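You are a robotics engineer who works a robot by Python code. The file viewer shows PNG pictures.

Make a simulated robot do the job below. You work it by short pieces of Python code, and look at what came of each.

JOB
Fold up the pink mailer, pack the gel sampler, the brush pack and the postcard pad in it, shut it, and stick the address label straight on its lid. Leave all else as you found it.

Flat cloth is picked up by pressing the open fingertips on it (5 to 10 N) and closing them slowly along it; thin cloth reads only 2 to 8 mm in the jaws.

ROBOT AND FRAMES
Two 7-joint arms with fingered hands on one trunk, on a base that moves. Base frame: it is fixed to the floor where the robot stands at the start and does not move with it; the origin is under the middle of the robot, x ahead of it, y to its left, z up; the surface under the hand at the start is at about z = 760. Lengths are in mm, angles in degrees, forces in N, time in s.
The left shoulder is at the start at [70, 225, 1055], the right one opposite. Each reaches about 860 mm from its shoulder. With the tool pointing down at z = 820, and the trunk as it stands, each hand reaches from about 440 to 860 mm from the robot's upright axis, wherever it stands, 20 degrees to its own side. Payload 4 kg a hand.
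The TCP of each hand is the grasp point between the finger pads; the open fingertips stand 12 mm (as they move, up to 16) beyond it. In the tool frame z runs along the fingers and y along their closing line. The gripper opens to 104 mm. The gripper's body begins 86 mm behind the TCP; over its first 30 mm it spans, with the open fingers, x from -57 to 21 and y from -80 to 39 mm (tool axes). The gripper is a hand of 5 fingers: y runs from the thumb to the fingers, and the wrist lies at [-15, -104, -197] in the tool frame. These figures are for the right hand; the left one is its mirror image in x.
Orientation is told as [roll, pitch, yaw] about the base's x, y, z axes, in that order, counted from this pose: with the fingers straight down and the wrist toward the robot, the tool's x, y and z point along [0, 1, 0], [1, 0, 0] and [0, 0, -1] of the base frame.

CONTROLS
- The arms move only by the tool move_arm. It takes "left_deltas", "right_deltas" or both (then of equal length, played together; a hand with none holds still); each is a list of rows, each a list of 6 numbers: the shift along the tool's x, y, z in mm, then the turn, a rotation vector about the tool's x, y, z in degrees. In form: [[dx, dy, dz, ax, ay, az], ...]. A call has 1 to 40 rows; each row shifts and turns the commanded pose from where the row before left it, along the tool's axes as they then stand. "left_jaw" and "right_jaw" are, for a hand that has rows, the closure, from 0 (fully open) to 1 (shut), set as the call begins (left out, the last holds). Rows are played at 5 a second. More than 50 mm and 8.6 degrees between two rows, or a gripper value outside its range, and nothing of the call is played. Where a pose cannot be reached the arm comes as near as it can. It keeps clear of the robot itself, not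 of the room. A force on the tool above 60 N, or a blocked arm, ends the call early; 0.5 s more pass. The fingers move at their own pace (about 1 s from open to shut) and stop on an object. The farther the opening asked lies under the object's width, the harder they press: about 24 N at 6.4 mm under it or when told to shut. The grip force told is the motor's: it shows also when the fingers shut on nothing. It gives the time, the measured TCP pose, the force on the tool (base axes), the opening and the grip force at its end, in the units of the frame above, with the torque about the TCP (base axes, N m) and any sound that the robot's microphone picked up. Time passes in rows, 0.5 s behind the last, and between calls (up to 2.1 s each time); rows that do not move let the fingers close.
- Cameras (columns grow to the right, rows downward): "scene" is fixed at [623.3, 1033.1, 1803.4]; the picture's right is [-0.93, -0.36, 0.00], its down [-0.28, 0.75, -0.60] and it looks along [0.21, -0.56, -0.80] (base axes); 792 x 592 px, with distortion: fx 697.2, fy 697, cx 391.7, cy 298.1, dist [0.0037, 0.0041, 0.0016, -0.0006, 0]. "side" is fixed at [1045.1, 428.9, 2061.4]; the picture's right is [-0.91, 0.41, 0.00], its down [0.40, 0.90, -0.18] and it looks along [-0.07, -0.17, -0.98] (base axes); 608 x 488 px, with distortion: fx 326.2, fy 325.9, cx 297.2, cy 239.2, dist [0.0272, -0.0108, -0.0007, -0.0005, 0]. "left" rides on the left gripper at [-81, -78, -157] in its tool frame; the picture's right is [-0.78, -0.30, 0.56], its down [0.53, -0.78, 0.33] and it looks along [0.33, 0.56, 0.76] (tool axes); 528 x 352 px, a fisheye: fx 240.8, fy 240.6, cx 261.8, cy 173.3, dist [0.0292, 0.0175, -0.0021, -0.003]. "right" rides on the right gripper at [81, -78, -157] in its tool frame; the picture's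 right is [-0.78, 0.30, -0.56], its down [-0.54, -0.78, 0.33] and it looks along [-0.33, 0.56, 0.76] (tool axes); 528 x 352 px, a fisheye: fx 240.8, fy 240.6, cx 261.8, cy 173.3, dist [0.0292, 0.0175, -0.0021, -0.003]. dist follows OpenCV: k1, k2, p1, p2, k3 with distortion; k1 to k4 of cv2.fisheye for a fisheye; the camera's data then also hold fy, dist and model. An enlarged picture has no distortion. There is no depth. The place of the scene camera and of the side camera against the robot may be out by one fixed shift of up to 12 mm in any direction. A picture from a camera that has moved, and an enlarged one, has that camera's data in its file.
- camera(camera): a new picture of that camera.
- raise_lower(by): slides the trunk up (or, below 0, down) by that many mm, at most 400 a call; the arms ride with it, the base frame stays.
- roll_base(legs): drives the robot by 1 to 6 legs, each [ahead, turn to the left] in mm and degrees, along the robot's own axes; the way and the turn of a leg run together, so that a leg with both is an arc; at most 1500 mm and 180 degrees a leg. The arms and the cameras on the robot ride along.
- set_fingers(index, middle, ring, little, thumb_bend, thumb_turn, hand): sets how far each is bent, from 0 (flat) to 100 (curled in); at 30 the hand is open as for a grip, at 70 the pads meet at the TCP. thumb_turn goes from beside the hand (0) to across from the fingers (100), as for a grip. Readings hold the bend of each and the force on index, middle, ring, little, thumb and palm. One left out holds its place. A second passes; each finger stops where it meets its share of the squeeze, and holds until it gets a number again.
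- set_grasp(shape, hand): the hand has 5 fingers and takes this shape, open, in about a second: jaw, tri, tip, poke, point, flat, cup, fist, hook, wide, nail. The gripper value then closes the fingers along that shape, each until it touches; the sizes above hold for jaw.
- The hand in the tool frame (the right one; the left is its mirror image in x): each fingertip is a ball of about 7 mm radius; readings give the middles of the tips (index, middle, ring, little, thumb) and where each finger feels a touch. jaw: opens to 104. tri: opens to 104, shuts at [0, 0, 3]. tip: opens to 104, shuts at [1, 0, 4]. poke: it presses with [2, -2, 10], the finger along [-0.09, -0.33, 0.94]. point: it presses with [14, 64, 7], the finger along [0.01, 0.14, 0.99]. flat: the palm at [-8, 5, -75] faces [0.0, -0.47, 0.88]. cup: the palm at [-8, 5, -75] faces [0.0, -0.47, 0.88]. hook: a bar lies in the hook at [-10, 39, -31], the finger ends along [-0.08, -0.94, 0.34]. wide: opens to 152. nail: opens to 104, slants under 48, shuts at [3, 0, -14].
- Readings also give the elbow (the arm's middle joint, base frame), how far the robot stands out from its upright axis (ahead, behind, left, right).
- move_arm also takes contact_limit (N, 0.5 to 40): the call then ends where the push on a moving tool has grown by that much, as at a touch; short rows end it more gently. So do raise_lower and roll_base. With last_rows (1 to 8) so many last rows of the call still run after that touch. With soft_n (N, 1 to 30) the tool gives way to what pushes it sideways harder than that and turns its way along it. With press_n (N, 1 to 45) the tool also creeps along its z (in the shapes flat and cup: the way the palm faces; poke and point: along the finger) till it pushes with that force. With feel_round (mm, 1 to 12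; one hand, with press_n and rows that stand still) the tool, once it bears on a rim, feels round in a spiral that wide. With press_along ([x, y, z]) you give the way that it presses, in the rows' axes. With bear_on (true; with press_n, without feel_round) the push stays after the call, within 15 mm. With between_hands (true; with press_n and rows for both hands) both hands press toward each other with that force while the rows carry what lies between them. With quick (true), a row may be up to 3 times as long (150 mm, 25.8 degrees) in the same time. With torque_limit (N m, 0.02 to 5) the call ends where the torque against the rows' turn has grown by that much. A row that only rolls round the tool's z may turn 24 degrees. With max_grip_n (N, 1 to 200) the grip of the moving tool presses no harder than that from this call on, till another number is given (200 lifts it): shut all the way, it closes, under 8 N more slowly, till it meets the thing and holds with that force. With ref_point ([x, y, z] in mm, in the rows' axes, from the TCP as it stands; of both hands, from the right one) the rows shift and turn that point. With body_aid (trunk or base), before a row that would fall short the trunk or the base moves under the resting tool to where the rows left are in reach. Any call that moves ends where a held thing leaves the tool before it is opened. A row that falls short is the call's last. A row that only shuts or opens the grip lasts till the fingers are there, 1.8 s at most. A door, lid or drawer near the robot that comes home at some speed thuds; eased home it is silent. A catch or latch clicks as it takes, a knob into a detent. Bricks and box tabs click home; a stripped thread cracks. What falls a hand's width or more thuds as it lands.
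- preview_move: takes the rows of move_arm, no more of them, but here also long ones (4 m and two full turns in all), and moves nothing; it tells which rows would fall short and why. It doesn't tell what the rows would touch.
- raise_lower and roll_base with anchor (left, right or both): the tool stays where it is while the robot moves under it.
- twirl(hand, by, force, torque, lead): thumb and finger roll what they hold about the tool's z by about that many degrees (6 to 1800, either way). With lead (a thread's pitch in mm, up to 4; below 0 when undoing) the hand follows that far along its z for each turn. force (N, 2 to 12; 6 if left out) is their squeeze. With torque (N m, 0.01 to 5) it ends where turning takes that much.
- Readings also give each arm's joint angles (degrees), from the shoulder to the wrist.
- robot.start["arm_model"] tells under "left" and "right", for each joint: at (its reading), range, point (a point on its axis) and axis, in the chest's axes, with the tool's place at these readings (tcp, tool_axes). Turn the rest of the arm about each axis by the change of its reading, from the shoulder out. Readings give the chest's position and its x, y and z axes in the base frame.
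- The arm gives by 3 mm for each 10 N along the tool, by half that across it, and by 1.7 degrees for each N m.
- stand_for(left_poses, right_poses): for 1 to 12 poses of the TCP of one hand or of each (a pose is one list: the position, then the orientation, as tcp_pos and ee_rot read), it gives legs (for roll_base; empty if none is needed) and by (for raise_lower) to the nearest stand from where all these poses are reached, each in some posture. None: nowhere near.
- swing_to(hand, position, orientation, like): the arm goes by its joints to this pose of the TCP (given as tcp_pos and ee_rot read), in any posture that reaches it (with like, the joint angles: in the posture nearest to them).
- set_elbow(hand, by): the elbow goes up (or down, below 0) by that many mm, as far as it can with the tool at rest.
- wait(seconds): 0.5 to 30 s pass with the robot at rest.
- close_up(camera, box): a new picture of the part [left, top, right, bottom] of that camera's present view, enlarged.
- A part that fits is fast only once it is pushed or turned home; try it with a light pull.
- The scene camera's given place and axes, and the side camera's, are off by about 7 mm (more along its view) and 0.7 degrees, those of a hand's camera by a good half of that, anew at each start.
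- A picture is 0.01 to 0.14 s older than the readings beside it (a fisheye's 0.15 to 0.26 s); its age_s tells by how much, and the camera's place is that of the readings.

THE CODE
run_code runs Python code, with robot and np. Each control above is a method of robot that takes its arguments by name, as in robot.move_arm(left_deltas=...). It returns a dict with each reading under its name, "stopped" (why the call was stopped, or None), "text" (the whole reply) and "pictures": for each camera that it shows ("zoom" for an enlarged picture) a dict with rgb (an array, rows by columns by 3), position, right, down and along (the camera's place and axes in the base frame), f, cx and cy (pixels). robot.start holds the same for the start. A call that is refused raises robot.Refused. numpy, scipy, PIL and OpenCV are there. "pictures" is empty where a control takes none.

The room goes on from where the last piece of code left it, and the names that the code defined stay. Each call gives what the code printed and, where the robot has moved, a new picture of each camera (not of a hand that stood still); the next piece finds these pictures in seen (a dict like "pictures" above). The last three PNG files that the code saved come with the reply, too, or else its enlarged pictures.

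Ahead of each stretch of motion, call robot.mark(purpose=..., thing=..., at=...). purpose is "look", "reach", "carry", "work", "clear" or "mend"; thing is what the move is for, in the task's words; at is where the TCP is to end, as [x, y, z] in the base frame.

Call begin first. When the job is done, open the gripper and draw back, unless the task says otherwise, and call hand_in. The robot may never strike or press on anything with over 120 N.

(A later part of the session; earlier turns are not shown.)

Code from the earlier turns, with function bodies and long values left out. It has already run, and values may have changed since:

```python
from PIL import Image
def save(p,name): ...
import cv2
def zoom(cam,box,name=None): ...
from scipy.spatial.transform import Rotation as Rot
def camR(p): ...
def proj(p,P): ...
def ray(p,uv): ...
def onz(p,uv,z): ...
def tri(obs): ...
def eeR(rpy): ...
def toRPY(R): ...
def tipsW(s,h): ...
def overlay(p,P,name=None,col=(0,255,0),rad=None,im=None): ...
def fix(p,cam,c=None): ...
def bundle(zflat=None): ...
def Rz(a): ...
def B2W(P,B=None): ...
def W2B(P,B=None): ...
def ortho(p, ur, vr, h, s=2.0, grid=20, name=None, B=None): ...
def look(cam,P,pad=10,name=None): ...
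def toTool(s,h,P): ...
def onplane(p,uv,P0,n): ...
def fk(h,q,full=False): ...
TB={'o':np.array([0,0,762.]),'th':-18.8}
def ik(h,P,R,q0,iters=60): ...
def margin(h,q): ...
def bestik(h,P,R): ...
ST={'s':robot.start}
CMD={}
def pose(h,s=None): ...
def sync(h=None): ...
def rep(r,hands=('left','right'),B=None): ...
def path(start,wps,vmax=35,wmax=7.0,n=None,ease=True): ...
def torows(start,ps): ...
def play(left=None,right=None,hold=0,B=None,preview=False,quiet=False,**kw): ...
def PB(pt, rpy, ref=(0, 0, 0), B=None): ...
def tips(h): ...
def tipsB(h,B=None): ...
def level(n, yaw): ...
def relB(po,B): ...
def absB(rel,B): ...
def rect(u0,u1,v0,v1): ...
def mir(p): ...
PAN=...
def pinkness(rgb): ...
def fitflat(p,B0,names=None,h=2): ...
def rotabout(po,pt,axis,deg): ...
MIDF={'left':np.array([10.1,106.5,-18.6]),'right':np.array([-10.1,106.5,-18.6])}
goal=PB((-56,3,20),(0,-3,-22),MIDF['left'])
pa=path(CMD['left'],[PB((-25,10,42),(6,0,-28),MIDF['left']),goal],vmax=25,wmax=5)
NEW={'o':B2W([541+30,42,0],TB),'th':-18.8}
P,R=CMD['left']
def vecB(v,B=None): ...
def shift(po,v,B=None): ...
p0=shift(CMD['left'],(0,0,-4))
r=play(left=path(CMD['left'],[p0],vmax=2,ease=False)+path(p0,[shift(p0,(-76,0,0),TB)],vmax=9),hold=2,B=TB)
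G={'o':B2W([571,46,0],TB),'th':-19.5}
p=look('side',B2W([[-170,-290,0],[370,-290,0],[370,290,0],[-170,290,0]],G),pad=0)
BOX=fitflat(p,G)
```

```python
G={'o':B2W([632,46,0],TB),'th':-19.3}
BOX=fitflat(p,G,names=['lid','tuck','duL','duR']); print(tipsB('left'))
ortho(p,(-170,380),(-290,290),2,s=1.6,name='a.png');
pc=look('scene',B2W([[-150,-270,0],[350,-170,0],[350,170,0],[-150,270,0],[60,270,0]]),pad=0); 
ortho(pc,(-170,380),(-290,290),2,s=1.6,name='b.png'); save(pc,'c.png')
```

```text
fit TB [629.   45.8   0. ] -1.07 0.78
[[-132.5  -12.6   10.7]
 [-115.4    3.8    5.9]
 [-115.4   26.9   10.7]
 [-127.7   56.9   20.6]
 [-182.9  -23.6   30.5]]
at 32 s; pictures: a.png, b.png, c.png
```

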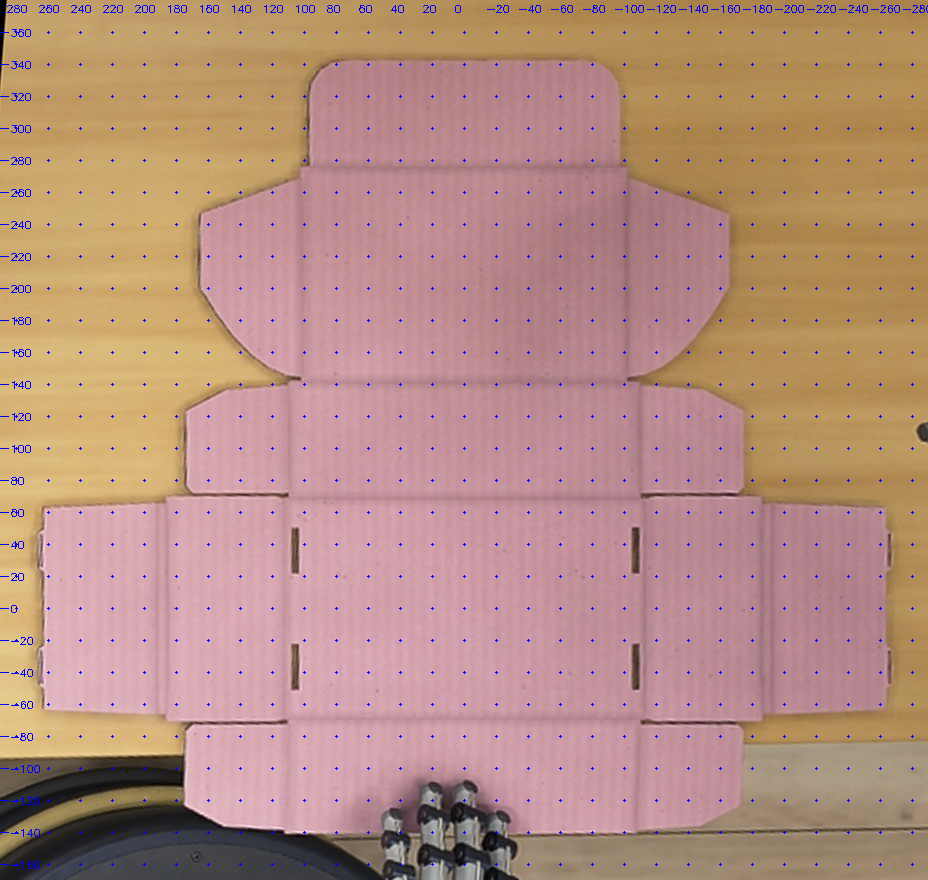

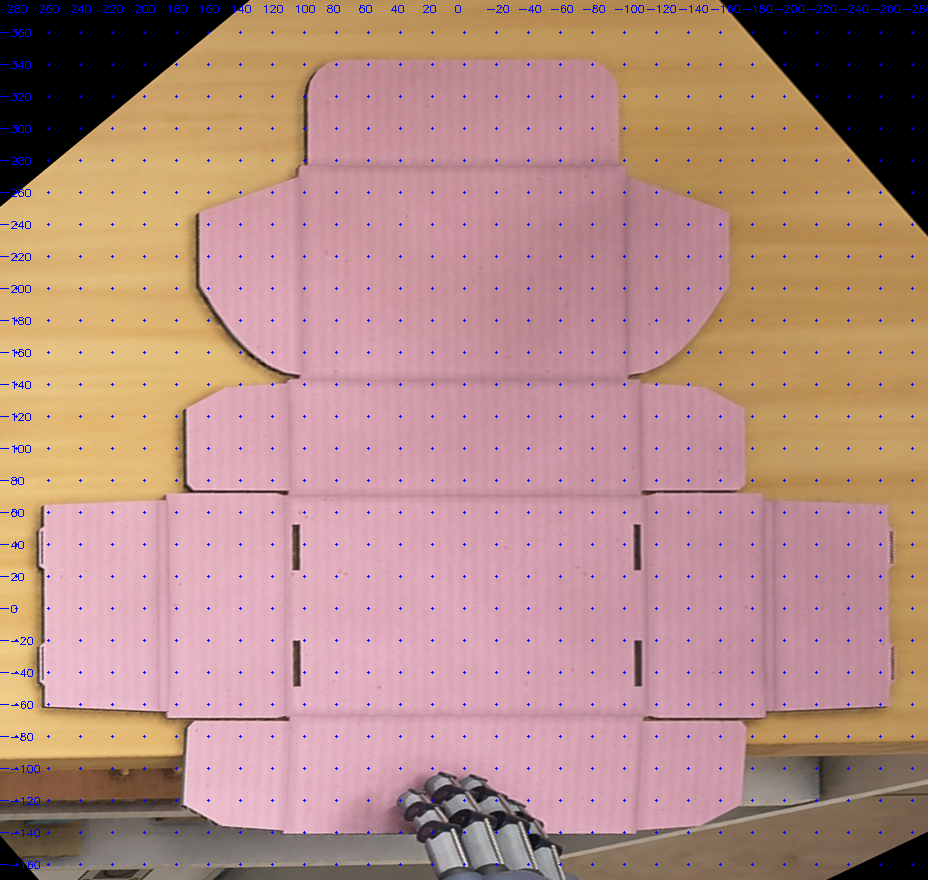

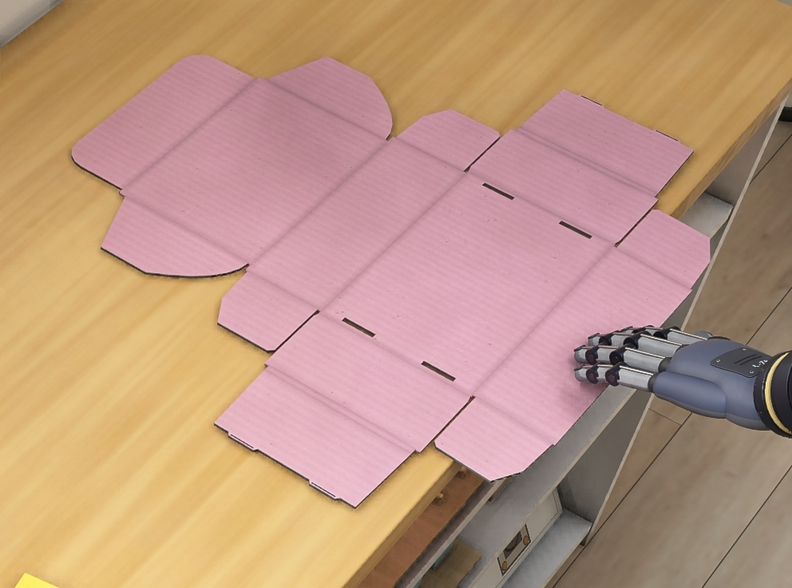

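```python
sync('right')
IDX={'right':np.array([10.7,94,-21.4]),'left':np.array([-10.7,94,-21.4])}
gR=PB((190,-220,50),(0,-6,65),IDX['right'])
pr=path(CMD['right'],[PB((185,-225,150),(0,-3,35),IDX['right']),gR],vmax=30,wmax=6)
n=len(pr)
pl=[CMD['left']]*3+path(CMD['left'],[shift(CMD['left'],(0,0,-10))],n=n-3)
play(left=pl,right=pr,preview=True)
robot.mark(purpose='work',thing='pink mailer',at=pl[-1][0].tolist())
r=play(left=pl,right=pr,hold=2); print(tipsB('left'),tipsB('right'))
pc=look('scene',B2W([[-150,-270,0],[350,-170,150],[350,170,150],[350,170,0],[-150,270,0],[60,270,0]]),pad=0,name='a.png')
```

```text
14 rows: right hand would fall short: row 12, 13, 14 (row 12: the arm is stretched; short by 4.0 mm and 1.0 degrees; the last pose is in reach with the trunk moved by -100.0 mm; with body_aid the robot looks for a place from which the rows are in reach)
left fingertips at the last pose, as now bent (base frame): [[480.0, -127.0, 759.0], [502.0, -117.0, 753.0], [510.0, -95.0, 758.0], [509.0, -63.0, 769.0], [430.0, -120.0, 779.0]]
right fingertips at the last pose, as now bent (base frame): [[712.0, -433.0, 809.0], [736.0, -438.0, 808.0], [746.0, -460.0, 812.0], [745.0, -493.0, 822.0], [662.0, -439.0, 831.0]]
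t 35.2 stopped: None
  left tcpB [-215.9   33.   -27.1] rpyB [ -0.3  -4.1 -22. ] F_B [-0.4 -0.4  4.9] w 0.1 g 0.0 ff [0.0, 5.0, 0.0, 0.0, 0.0, 0.0]
  right tcpB [ 146.8 -310.7   44.7] rpyB [ 0.3 -5.5 57.9] F_B [-0.4  0.2 -0.2] w 0.0 g 0.2 ff [0.0, 0.0, 0.0, 0.1, 0.1, 0.0]
   err left [0.2 0.3 5.1] 1.3
   err right [-14.3  -3.4  25.8] 7.1
   >> right hand out of reach, approached as far as the arm can: row 12 (row 12: the arm is stretched; short by 5.0 mm and 1.0 degrees)
   >> left joints allow a turn about the tool's z of: [280.0, -30.0]
   >> right joints allow a turn about the tool's z of: [140.0, 0.0]
[[-132.1  -12.7    4.3]
 [-114.6    2.5    0.8]
 [-115.    26.7    4.2]
 [-127.2   56.8   14. ]
 [-182.6  -23.6   23.9]] [[ 185.7 -227.7   74.3]
 [ 210.9 -227.8   73.4]
 [ 226.  -248.1   77.6]
 [ 231.5 -280.2   87.6]
 [ 140.  -245.5   97.2]]
at 35 s; pictures: scene, right, left, side, a.png
```

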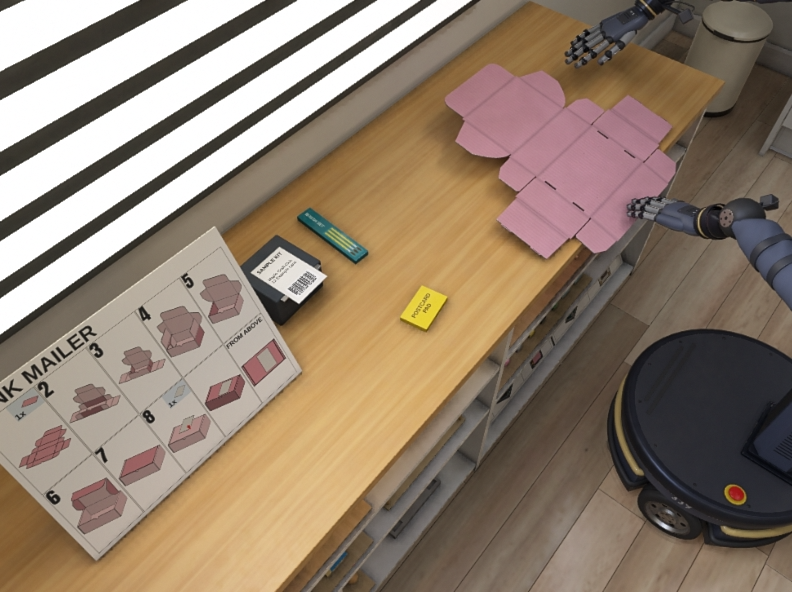

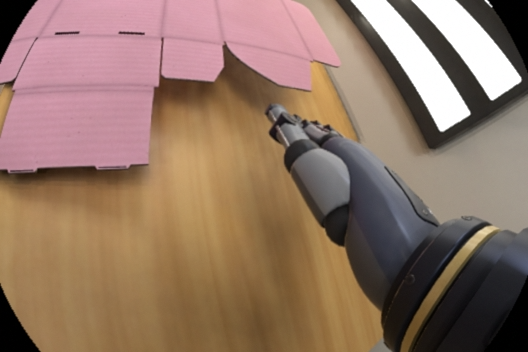

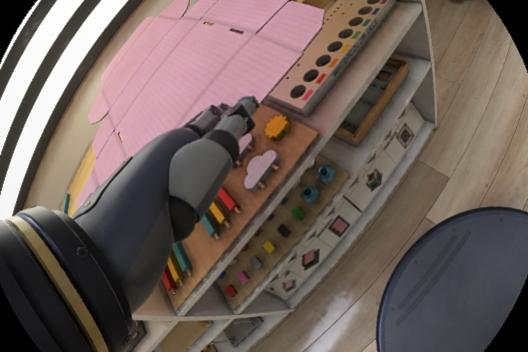

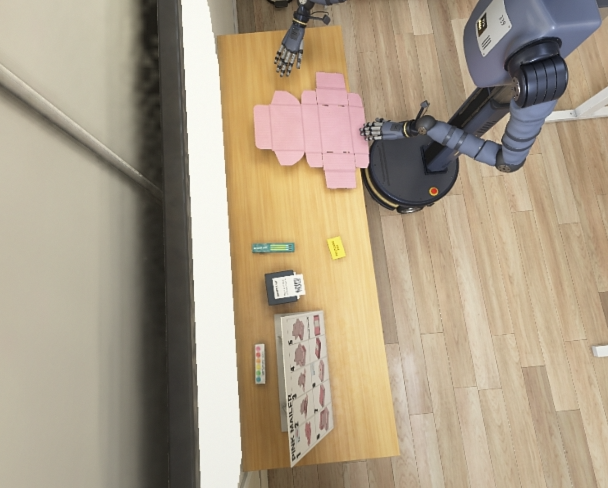

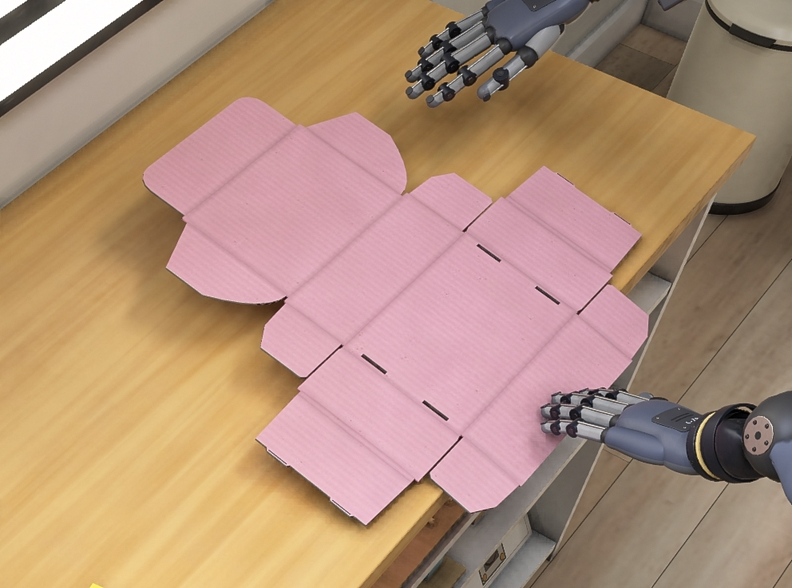

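```python
sync('right')
# joint: parent, hinge point (u,v), axis so that + folds upward
JT={'front':('base',(-69,0),(0,1,0)),'back':('base',(69.5,0),(0,-1,0)),'lid':('back',(141.5,0),(0,-1,0)),'tuck':('lid',(275,0),(0,-1,0))}
for s,sg in(('L',1),('R',-1)):
    JT['fe'+s]=('front',(0,109.5*sg),(sg,0,0)); JT['be'+s]=('back',(0,109.5*sg),(sg,0,0)); JT['out'+s]=('base',(0,112*sg),(sg,0,0))
    JT['sp'+s]=('out'+s,(0,185.5*sg),(sg,0,0)); JT['in'+s]=('sp'+s,(0,192*sg),(sg,0,0)); JT['du'+s]=('lid',(0,101*sg),(sg,0,0))
def frames(A):
    # A: angles; also du,dv,dh,yaw,pitch,roll of base in BOX frame
    Rb=Rot.from_euler('xyz',[A.get('roll',0),-A.get('pitch',0),A.get('yaw',0)],degrees=True).as_matrix()
    F={'base':(Rb,np.array([A.get('du',0),A.get('dv',0),1+A.get('dh',0)],float))}
    for k,(par,hp,ax) in JT.items():
        R,t=F[par]; Q=Rot.from_rotvec(np.array(ax,float)*A.get(k,0),degrees=True).as_matrix(); c=np.array([hp[0],hp[1],0.])
        F[k]=(R@Q,t+R@(c-Q@c))
    return F
def ptB(A,k,u,v,n=0):
    R,t=frames(A)[k]; return R@np.array([u,v,n],float)+t
def polys(A):
    F=frames(A); return {k:np.c_[np.array(pl,float),np.zeros(len(pl))]@F[k][0].T+F[k][1] for k,pl in PAN.items()}
def dense(P,n=6):
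    Q=np.roll(P,-1,0); return (P[:,None]+(Q-P)[:,None]*np.linspace(0,1,n,endpoint=False)[None,:,None]).reshape(-1,3)
def drawm(p,A,name=None,keys=None,im=None):
    if im is None: im=np.ascontiguousarray(p['rgb']).copy()
    for k,P in polys(A).items():
        if keys and k not in keys: continue
        cv2.polylines(im,[np.round(proj(p,B2W(dense(P)))*8).astype('int32')],True,(0,200,255),1,cv2.LINE_AA,3)
    if name: Image.fromarray(im).save(name)
    return im
def fitm(pics,A,free,step=4,it=2):
    from scipy.optimize import minimize
    fs=[]
    for p in pics:
        pink,wood=pinkness(p['rgb']); fs.append(pink.astype('float32')-wood.astype('float32'))
    def mk(x):
        B=dict(A)
        for k,v in zip(free,x):
            for kk in k.split('+'): B[kk]=A.get(kk,0)+v
        return B
    def cost(x):
        PL=[B2W(P) for P in polys(mk(x)).values()]; c=0
        for p,f in zip(pics,fs):
            M=np.zeros(f.shape,'uint8')
            for P in PL: cv2.fillPoly(M,[np.round(proj(p,dense(P,4) if p.get('model')=='fisheye' else P)*8).astype('int32')],255,cv2.LINE_AA,3)
            c-=float((M*f).sum())/255
        return c
    x=np.zeros(len(free))
    for i in range(it):
        o=minimize(cost,x,method='Nelder-Mead',options={'initial_simplex':np.vstack([x,x+np.eye(len(x))*step/(1+i)]),'xatol':0.1,'fatol':1,'maxfev':700}); x=o.x
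    B=mk(x); print({k:round(float(v),1) for k,v in B.items()}); return B
def boxpts(A,m=15):
    P=np.vstack(list(polys(A).values())); return B2W(P)
A={'pitch':11,'dh':18,'du':-2,'front':-3}
ps=look('side',boxpts(A),pad=5); pr_=fix(seen['right'],'right')
A=fitm([pc,ps,pr_],A,['du','dv','dh','yaw','pitch','back','lid','front','outL+outR'])
drawm(pc,A,'a.png');drawm(pr_,A,'b.png');
print(polys(A)['duR'],polys(A)['beR'],polys(A)['inR'])
```

```text
{'pitch': 11.5, 'dh': 19.9, 'du': -2.4, 'front': -1.3, 'dv': 0.3, 'yaw': 0.1, 'back': 0.2, 'lid': -1.0, 'outL': 0.1, 'outR': 0.1}
[[ 138.8 -100.4   49.8]
 [ 141.8 -115.4   50.4]
 [ 149.7 -129.4   51.9]
 [ 166.4 -144.4   55. ]
 [ 195.  -164.3   60.4]
 [ 239.2 -164.2   68.8]
 [ 261.6 -100.2   73.1]] [[  68.3 -109.1   35.2]
 [  68.5 -169.6   35.2]
 [  72.4 -173.6   36. ]
 [ 119.4 -173.5   45.8]
 [ 132.1 -149.5   48.4]
 [ 134.9 -109.    49. ]] [[ -66.2 -191.9    7.9]
 [  63.1 -191.6   34.2]
 [  60.8 -262.6   33.8]
 [ -63.2 -262.9    8.6]]
at 35 s; pictures: a.png, b.png
```

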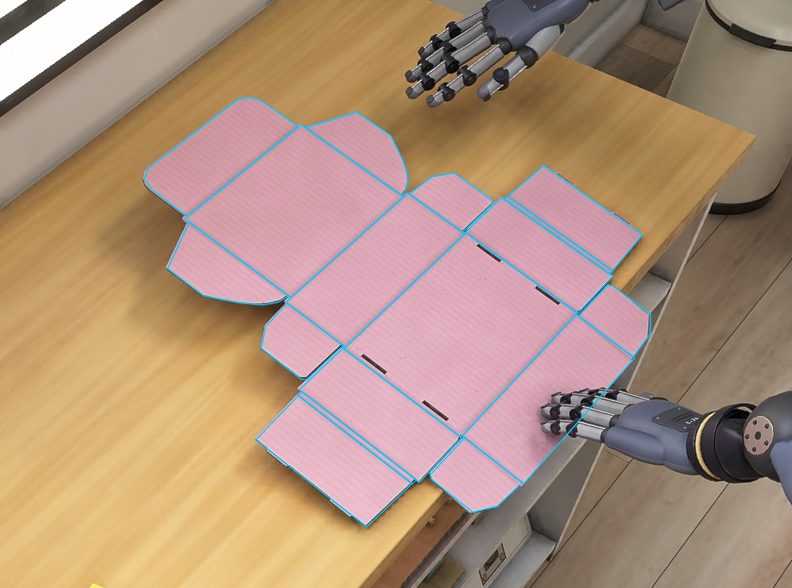

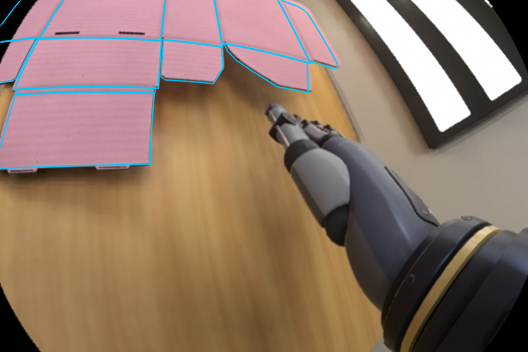

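```python
def chest(s=None):
    s=s or ST['s']; return np.array(s['chest position'],float),np.array(s['chest axes'],float).T
def tochest(po,dz=0):
    c,Rc=chest(); return Rc.T@(po[0]-c-[0,0,dz]),Rc.T@po[1]
def stretch(h,po,dz=0):
    P,R=tochest(po,dz); w=np.array([15 if h=='left' else -15,-104,-197.]); return np.linalg.norm(P+R@w-np.array([70,225 if h=='left' else -225,0]))
def arcB(r,a,hu=69.5,off=8): 
    a=np.radians(a); return hu+r*np.cos(a)+off*np.sin(a), 1+r*np.sin(a)-off*np.cos(a)
plan=[PB((205,-125,35),(0,-28,60),IDX['right'])]
for a,yaw in[(25,60),(45,68),(65,80),(90,92),(110,97),(130,100)]:
    u,hh=arcB(150,a); plan.append(PB((u,-115,hh),(0,-28,yaw),IDX['right']))
for dz in(0,-50,-90,-130):
    print(dz,'L',round(bestik('left',*tochest(CMD['left'],dz))[0]),[(int(stretch('right',q,dz)),int(bestik('right',*tochest(q,dz))[0])) for q in plan])
print(stretch('right',CMD['right']),ST['s']['right_joint angles'],ST['s']['left_joint angles'])
```

```text
0 L 35 [(704, -99), (693, -99), (675, -99), (670, -99), (654, -99), (631, 25), (615, 37)]
-50 L 25 [(675, -99), (665, -99), (649, -99), (647, -99), (632, 24), (607, 42), (589, 46)]
-90 L 18 [(654, -99), (644, -99), (631, 25), (631, 25), (616, 37), (591, 44), (570, 48)]
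-130 L 11 [(634, 22), (626, 30), (615, 37), (617, 36), (603, 43), (577, 45), (554, 48)]
642.3345910586656 [57.0, 18.2, -29.7, 10.7, 84.7, -60.6, -92.1] [-21.2, 17.6, -34.7, 109.9, -12.5, -43.3, 21.8]
at 35 s; pictures: none, as the robot has not moved
```

```python
robot.mark(purpose='reach',thing='pink mailer',at=plan[0][0].tolist())
r=robot.raise_lower(by=-125,anchor='both'); rep(r); print(tipsB('left')[1],tipsB('right')[0],r['chest position'],r['left_joint angles'])
CMD['left']=(pose('left')[0]+[0,0,-3.0],CMD['left'][1]); sync('right')
pc=look('scene',boxpts(A),pad=10); ps=look('side',boxpts(A),pad=5)
A=fitm([pc,ps],A,['du','dv','dh','yaw','pitch','back'],it=1)
```

```text
t 37.9 stopped: None
  left tcpB [-216.3   33.   -26.6] rpyB [ -0.4  -4.1 -22.2] F_B [-0.1 -0.3  4.5] w 0.1 g 0.1 ff [0.0, 4.4, 0.0, 0.0, 0.1, 0.1]
  right tcpB [ 146.1 -310.9   45.7] rpyB [ 0.3 -5.3 57.7] F_B [-0.3 -0.4  0.6] w 0.0 g 0.0 ff [0.0, 0.0, 0.0, 0.0, 0.1, 0.1]
[-116.6    3.7   -0.6] [ 184.8 -228.2   75.4] [101.7, -16.5, 1158.2] [-19.8, 19.2, -35.5, 133.1, -8.7, -66.7, 18.2]
{'pitch': 14.4, 'dh': 23.3, 'du': -4.1, 'front': -1.3, 'dv': -1.0, 'yaw': -0.1, 'back': -0.3, 'lid': -1.0, 'outL': 0.1, 'outR': 0.1}
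at 38 s; pictures: scene, side, 091_zoom.png, 093_zoom.png
```

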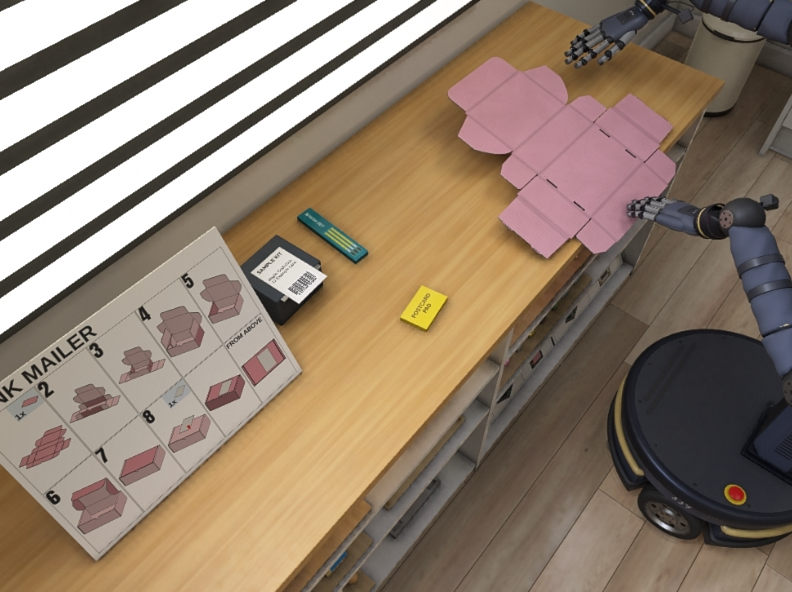

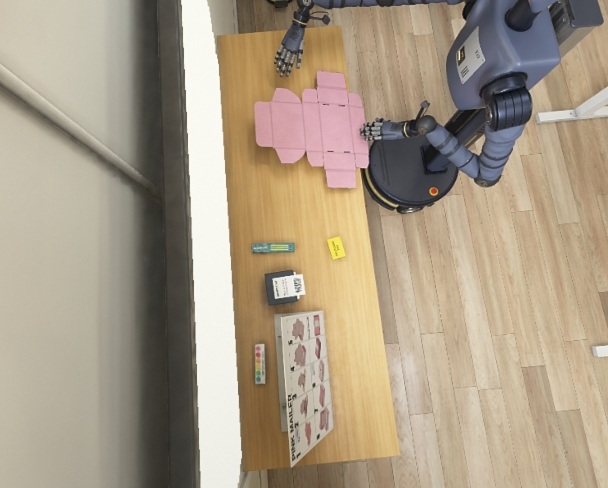

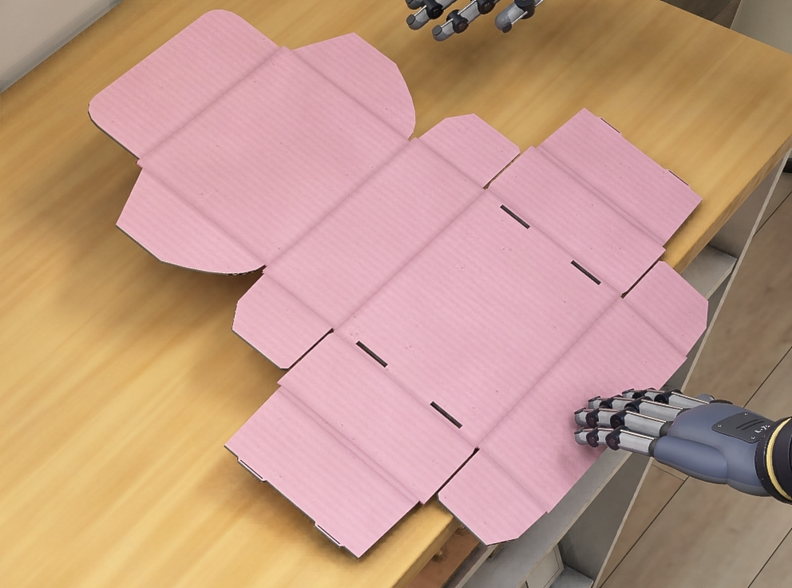

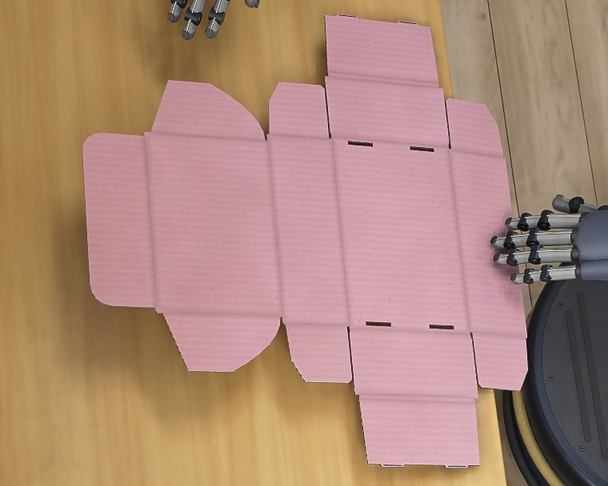

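```python
MCPS=np.array([[12,32,-82],[-8,35,-82],[-30,31,-83],[-48,21,-83.]]); FLEN=[88,97,92,75]
def handsph(h,tp):
    m=np.array([1 if h=='right' else -1,1,1.]); tp=np.asarray(tp,float)*m; S=[]
    def cap(a,b,r0,r1,name,n=None):
        a=np.asarray(a,float);b=np.asarray(b,float); n=n or max(2,int(np.linalg.norm(b-a)/7))
        for t in np.linspace(0,1,n): S.append((*(a+(b-a)*t),r0+(r1-r0)*t,name))
    for i,nm in enumerate(['index','middle','ring','little']):
        a=MCPS[i];b=tp[i];d=b-a;L=np.linalg.norm(d); k=np.sqrt(max((FLEN[i]/2)**2-(L/2)**2,0))*0.85
        nr=np.array([0,d[2],-d[1]]);nr/=np.linalg.norm(nr); pip=(a+b)/2+nr*k
        cap(a,pip,11,10,nm+'P'); cap(pip,b-(b-pip)/np.linalg.norm(b-pip)*14,10,8.5,nm+'M'); S.append((*b,7,nm+'T'))
        cap(a+[0,-10,-7],[a[0]*0.6-6,-42,-120],15,19,'palm')
    tb=np.array([14,-27,-90.]); mid=tb+(tp[4]-tb)*0.45
    cap(tb,mid,16,14,'thenar'); cap(mid,tp[4]-(tp[4]-mid)/np.linalg.norm(tp[4]-mid)*14,11,8.5,'thumbM'); S.append((*tp[4],7.5,'thumbT'))
    cap([-15,-70,-152],[-15,-104,-197],40,44,'wrist',4); cap([25,-72,-152],[88,-84,-172],8,8,'bracket'); S.append((88,-84,-172,26,'cam'))
    return np.array([s[:3] for s in S])*m,np.array([s[3] for s in S]),[s[4] for s in S]
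def polydist(Q,pl):
    pl=np.array(pl,float); a=pl; b=np.roll(pl,-1,0); ab=b-a
    t=np.clip(((Q[:,None,:2]-a)*ab).sum(2)/(ab*ab).sum(1),0,1); d=np.linalg.norm(Q[:,None,:2]-(a+t[...,None]*ab),axis=2).min(1)
    cr=ab[:,0]*(Q[:,None,1]-a[:,1])-ab[:,1]*(Q[:,None,0]-a[:,0]); ins=(cr>=-1e-6).all(1)|(cr<=1e-6).all(1)
    return np.hypot(np.where(ins,0,d),Q[:,2])
def clear(h,po,A,tp=None,lim=8,other=None):
    C,r,nm=handsph(h,tips(h) if tp is None else tp); W=po[0]+C@po[1].T; X=W2B(W); out={}
    def add(d,k):
        for i in np.nonzero(d<lim)[0]: out[nm[i]+'/'+k]=min(out.get(nm[i]+'/'+k,99),round(float(d[i])))
    if A is not None:
        for k,(R,t) in frames(A).items(): add(polydist((X-t)@R,PAN[k])-r-1,k)
    T=W2B(W,TB); du=np.maximum(541-T[:,0],0); add(np.where(du>0,np.hypot(du,np.maximum(T[:,2],0)),T[:,2])-r,'table')
    if other is not None:
        oh='left' if h=='right' else 'right'; C2,r2,n2=handsph(oh,other[1] if other[1] is not None else tips(oh)); W2=other[0][0]+C2@other[0][1].T
        D=np.linalg.norm(W[:,None]-W2[None],axis=2)-r[:,None]-r2[None]
        if D.min()<lim+15: i,j=np.unravel_index(D.argmin(),D.shape); out[nm[i]+'/OTHER '+n2[j]]=round(float(D.min()))
    return dict(sorted(out.items(),key=lambda kv:kv[1])[:7])
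FLATT={'right':np.array([[10.7,94,-21.4],[-10.1,106.5,-18.6],[-33.7,97.8,-23.8],[-55.3,74.6,-36.2],[40.7,56.4,-47.1]])}; FLATT['left']=FLATT['right']*[-1,1,1]
THB={h:FLATT[h][4] for h in FLATT}
for pt,rpy in[((190,-200,38),(0,-25,52)),((212,-113,36),(0,-33,52)),((212,-113,52),(0,-35,52)),((222,-105,36),(0,-33,52)),((222,-105,54),(0,-35,52))]:
    q=PB(pt,rpy,IDX['right']); print(pt,int(stretch('right',q)),clear('right',q,A,lim=12))
    if pt[2]>50:
        for b in(25,30,35,40): print('   back',b,clear('right',q,{'back':b,'du':-2},lim=3))
```

```text
(190, -200, 38) 600 {}
(212, -113, 36) 619 {'indexP/duR': 6, 'middleP/duR': 7, 'bracket/inR': 8, 'cam/inR': 9, 'indexM/duR': 9, 'middleM/duR': 10, 'thenar/table': 12}
(212, -113, 52) 615 {'indexP/duR': -7, 'middleP/duR': -7, 'indexM/duR': -6, 'middleM/duR': -4, 'ringP/duR': -1, 'ringM/duR': -1, 'thumbT/duR': 5}
   back 25 {'indexM/duR': -8, 'middleP/duR': -8, 'middleM/duR': -8, 'ringP/duR': -4, 'ringM/duR': -4, 'indexP/duR': -2, 'thumbM/duR': -2}
   back 30 {'indexP/duR': -11, 'indexM/duR': -8, 'thumbM/duR': -8, 'middleP/duR': -6, 'thumbT/duR': -6, 'middleM/duR': -1}
   back 35 {'indexP/duR': -3, 'thumbM/duR': 1}
   back 40 {}
(222, -105, 36) 626 {'indexP/duR': 6, 'cam/inR': 7, 'middleP/duR': 8, 'bracket/inR': 9, 'indexM/duR': 11, 'thenar/table': 12}
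(222, -105, 54) 621 {'indexP/duR': -10, 'middleP/duR': -8, 'indexM/duR': -5, 'middleM/duR': -4, 'ringP/duR': -2, 'ringM/duR': -2, 'thumbM/duR': 5}
   back 25 {'middleP/duR': -10, 'middleM/duR': -10, 'indexM/duR': -9, 'ringP/duR': -7, 'ringM/duR': -7, 'thumbM/duR': -5, 'indexP/duR': -4}
   back 30 {'indexP/duR': -11, 'middleP/duR': -6, 'thumbM/duR': -6, 'indexM/duR': -5, 'thumbT/duR': -3, 'middleM/duR': 2}
   back 35 {'indexP/duR': -5}
   back 40 {}
at 38 s; pictures: none, as the robot has not moved
```

```python
def okprev(**k):
    seq={h:list(p) for h,p in k.items() if p is not None}; n=max(len(p) for p in seq.values())
    a={h+'_deltas':torows(CMD[h],p+[p[-1]]*(n-len(p))) for h,p in seq.items()}
    t=robot.preview_move(**a)['text']
    if 'every row is in reach' not in t: raise Exception(t)
def chk(h,ps,A,tp=None,lim=5,every=1,other=None):
    for i,q in enumerate(ps):
        if i%every==0 or i==len(ps)-1:
            c=clear(h,q,A(i) if callable(A) else A,tp,lim,other)
            if c: print(h,i,c)
w=[PB((192,-200,44),(0,-22,54),IDX['right']),PB((208,-150,36),(0,-31,54),IDX['right']),PB((222,-92,38),(0,-33,54),IDX['right'])]
pr=path(CMD['right'],w,vmax=18,wmax=5); chk('right',pr,A,lim=7); print(stretch('right',pr[-1]))
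okprev(right=pr)
robot.mark(purpose='reach',thing='pink mailer',at=pr[-1][0].tolist())
r=play(right=pr,hold=2); print(tipsB('right'))
pc=look('scene',boxpts(A),pad=10,name='a.png')
```

```text
right 10 {'indexP/duR': 5, 'middleP/duR': 7}
right 11 {'indexP/duR': 3, 'middleP/duR': 5}
right 12 {'indexP/duR': 2, 'middleP/duR': 4, 'palm/duR': 6}
631.6375912811585
t 41.4 stopped: None
  right tcpB [ 191.4 -152.6  -32.3] rpyB [ -0.4 -33.1  54.4] F_B [ 0.   0.  -0.3] w 0.0 g 0.1 ff [0.1, 0.0, 0.1, 0.0, 0.0, 0.0]
   left_mean force [-0.98, 0.04, 4.63]
   right_mean force [0.0, -0.15, -0.05]
   err right [ 0.3  0.  -1.2] 0.4
   >> right joints allow a turn about the tool's z of: [30.0, 0.0]
[[ 220.5  -91.1   36.4]
 [ 245.6  -94.2   41.5]
 [ 258.8 -116.2   41.2]
 [ 260.9 -150.1   39.1]
 [ 170.7 -111.1   37.7]]
at 41 s; pictures: scene, right, side, a.png
```

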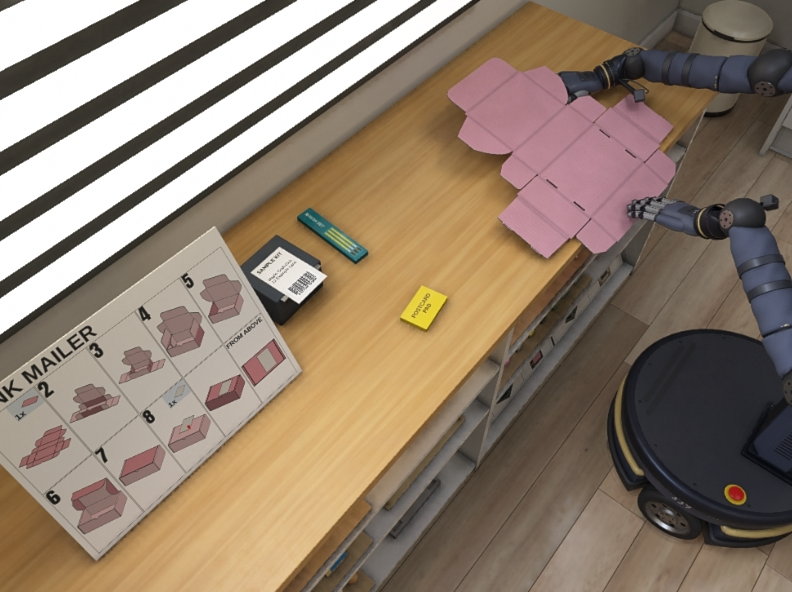

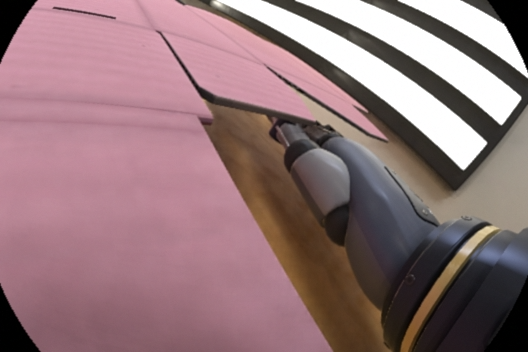

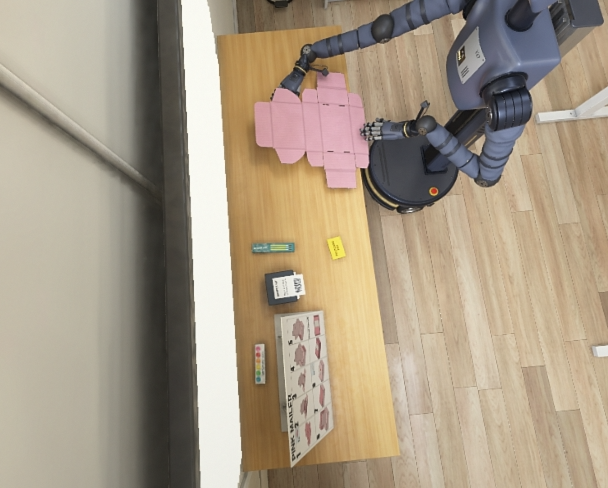

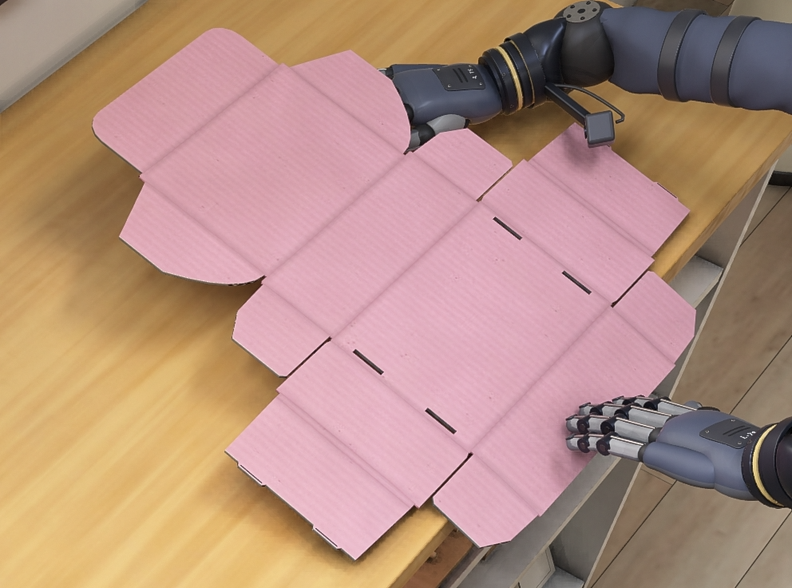

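```python
tl=FLATT['left']; nF=np.cross(tl[0]-tl[1],tl[2]-tl[1]); nF*=np.sign(nF[2]); print(nF/np.linalg.norm(nF)*100)
nF=np.array([0.05,-0.20,1.0]); RbF=level(nF,-15); print(W2B(PB((0,0,0),RbF,MIDF['left'])[0]+tl@PB((0,0,0),RbF)[1].T))
w=[PB((-112,3,20),(0,-4,-22),MIDF['left']),PB((-40,-3,48),(0,-7,-19),MIDF['left']),PB((22,-12,52),RbF,MIDF['left'])]
pl=path(CMD['left'],w,vmax=20,wmax=4); chk('left',pl[2:],A,lim=2)
pl2=path(pl[-1],[PB((27,-12,35),RbF,MIDF['left']),PB((30,-12,6),RbF,MIDF['left'])],vmax=6)
okprev(left=pl+pl2)
robot.mark(purpose='work',thing='pink mailer',at=pl2[-1][0].tolist())
r=play(left=pl+pl2,hold=2); print(tipsB('left')); rep(r,('right',))
A.update(pitch=0,dh=0,back=30,front=0,du=-2)
pc=look('scene',boxpts(A),pad=15); ps=look('side',boxpts(A),pad=5)
A=fitm([pc,ps],A,['du','dv','dh','yaw','pitch','back','lid','duR'])
drawm(pc,A,'a.png');
```

```text
[  8.  -34.3  93.6]
[[-17.8 -16.7   1.3]
 [  0.    0.    0. ]
 [ -3.   25.4   2.2]
 [-21.5  53.2   8.8]
 [-65.9 -33.7  20.6]]
t 46.5 stopped: None
  left tcpB [-70.8   3.1 -29.5] rpyB [ -2.6 -12.6 -15.2] F_B [ 1.3 -0.1  5.1] w 0.1 g 0.0 ff [0.0, 2.5, 1.9, 0.1, 0.0, 0.1]
   left_mean force [-0.52, 0.17, 5.15]
   right_mean force [0.44, -0.16, -2.45]
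   err left [-0.4  0.1  3.1] 1.4
   >> left joints allow a turn about the tool's z of: [260.0, -30.0]
[[ 12.5 -30.   16. ]
 [ 29.5 -12.   15.1]
 [ 24.9  12.2  14.8]
 [  8.6  40.2  19.7]
 [-38.7 -45.1  30.1]]
t 46.5 stopped: None
  right tcpB [ 190.7 -153.3  -33.9] rpyB [ -0.3 -33.   54.4] F_B [-0.3 -0.7 -2.5] w 95.9 g 0.1 ff [2.2, 0.0, 0.0, 0.1, 0.1, 0.0]
   left_mean force [-0.52, 0.17, 5.15]
   right_mean force [0.44, -0.16, -2.45]
{'pitch': 0.8, 'dh': 6.1, 'du': -3.9, 'front': 0.0, 'dv': 4.4, 'yaw': -0.2, 'back': 22.8, 'lid': -2.7, 'outL': 0.1, 'outR': 0.1, 'duR': 10.1}
at 47 s; pictures: scene, right, left, side, a.png
```

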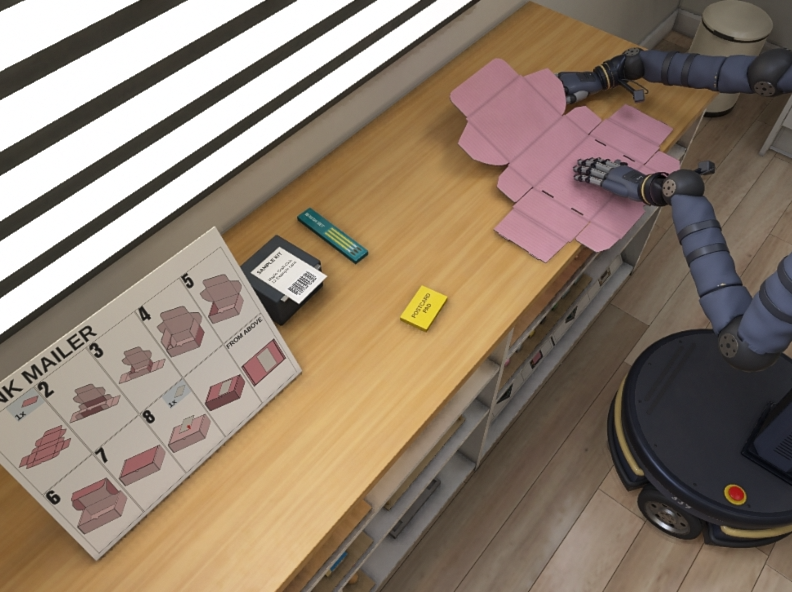

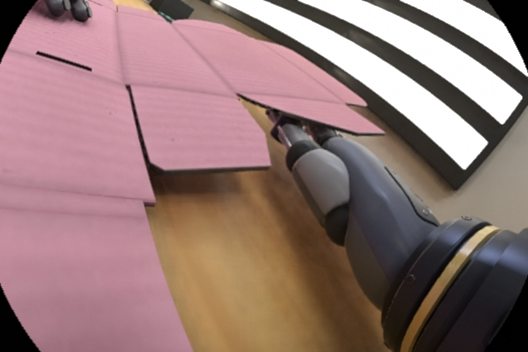

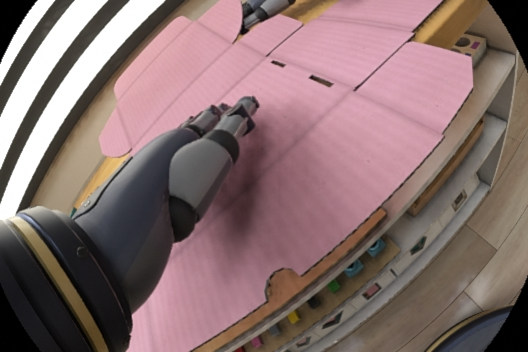

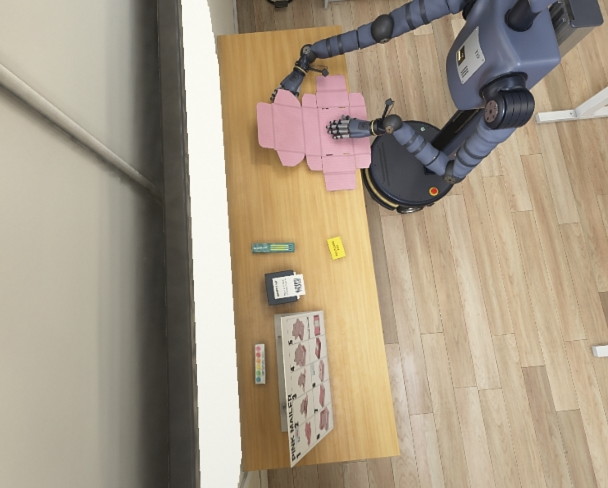

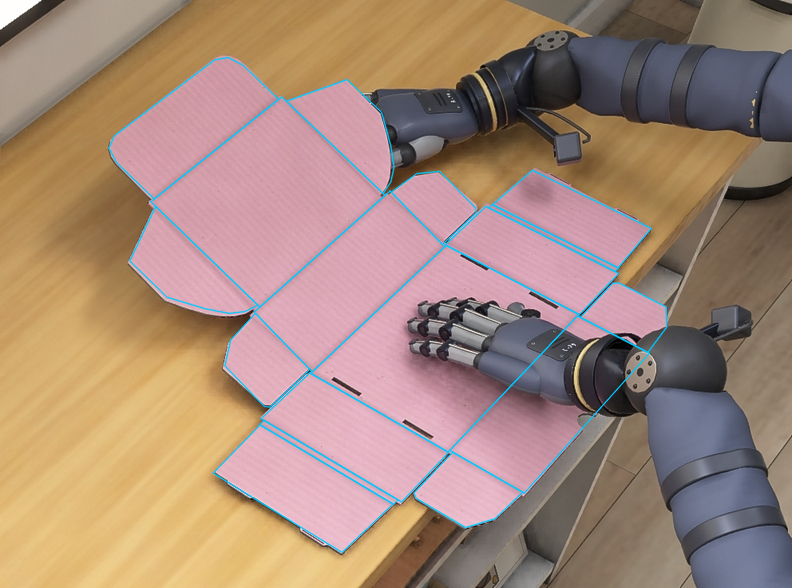

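```python
def down(h): return (CMD[h][1].T@np.array([0,0,-1.])).tolist()
r=play(left=[CMD['left']]*12,press_n=14,press_along=down('left'),bear_on=True); print(tipsB('left')); rep(r,('right',)); print(r['right_touch'],tipsB('right'))
A.update(pitch=0,dh=0,back=30,front=0,du=-2,dv=0,lid=0)
pc=look('scene',boxpts(A),pad=15); ps=look('side',boxpts(A),pad=5)
A=fitm([pc,ps],A,['du','dv','yaw','back','lid','duR'])
drawm(pc,A,'a.png');
```

```text
t 49.7 stopped: None
  left tcpB [-68.4   3.1 -38.9] rpyB [ -2.5 -14.5 -15.1] F_B [ 2.1  0.  14.1] w 96.1 g 0.1 ff [0.4, 8.6, 4.7, 0.1, 0.1, 0.0]
   left_mean force [0.31, 0.47, 10.03]
   right_mean force [0.08, -0.62, -3.07]
   err left [ 2.   0.1 -6.3] 3.2
   >> left joints allow a turn about the tool's z of: [260.0, -30.0]
[[ 11.1 -30.2   9.7]
 [ 29.  -11.3   7.7]
 [ 26.5  12.7   8.3]
 [  9.3  40.7  12.6]
 [-38.2 -44.6  22.1]]
t 49.7 stopped: None
  right tcpB [ 190.6 -152.7  -33.4] rpyB [ -0.5 -33.1  54.4] F_B [ 1.  -0.6 -2.8] w 0.0 g 0.1 ff [1.1, 0.1, 0.0, 0.0, 1.9, 0.0]
   left_mean force [0.31, 0.47, 10.03]
   right_mean force [0.08, -0.62, -3.07]
[[14.9, 37.9, -80.9], None, None, None, [46.3, 59.7, -51.4]] [[ 218.5  -90.7   39.4]
 [ 244.7  -95.4   40.8]
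 [ 257.9 -116.3   40.2]
 [ 260.  -150.2   38.1]
 [ 169.6 -110.    36.5]]
{'pitch': 0.0, 'dh': 0.0, 'du': -4.1, 'front': 0.0, 'dv': 2.1, 'yaw': 0.1, 'back': 20.1, 'lid': 6.1, 'outL': 0.1, 'outR': 0.1, 'duR': 15.9}
at 50 s; pictures: scene, right, left, side, a.png
```

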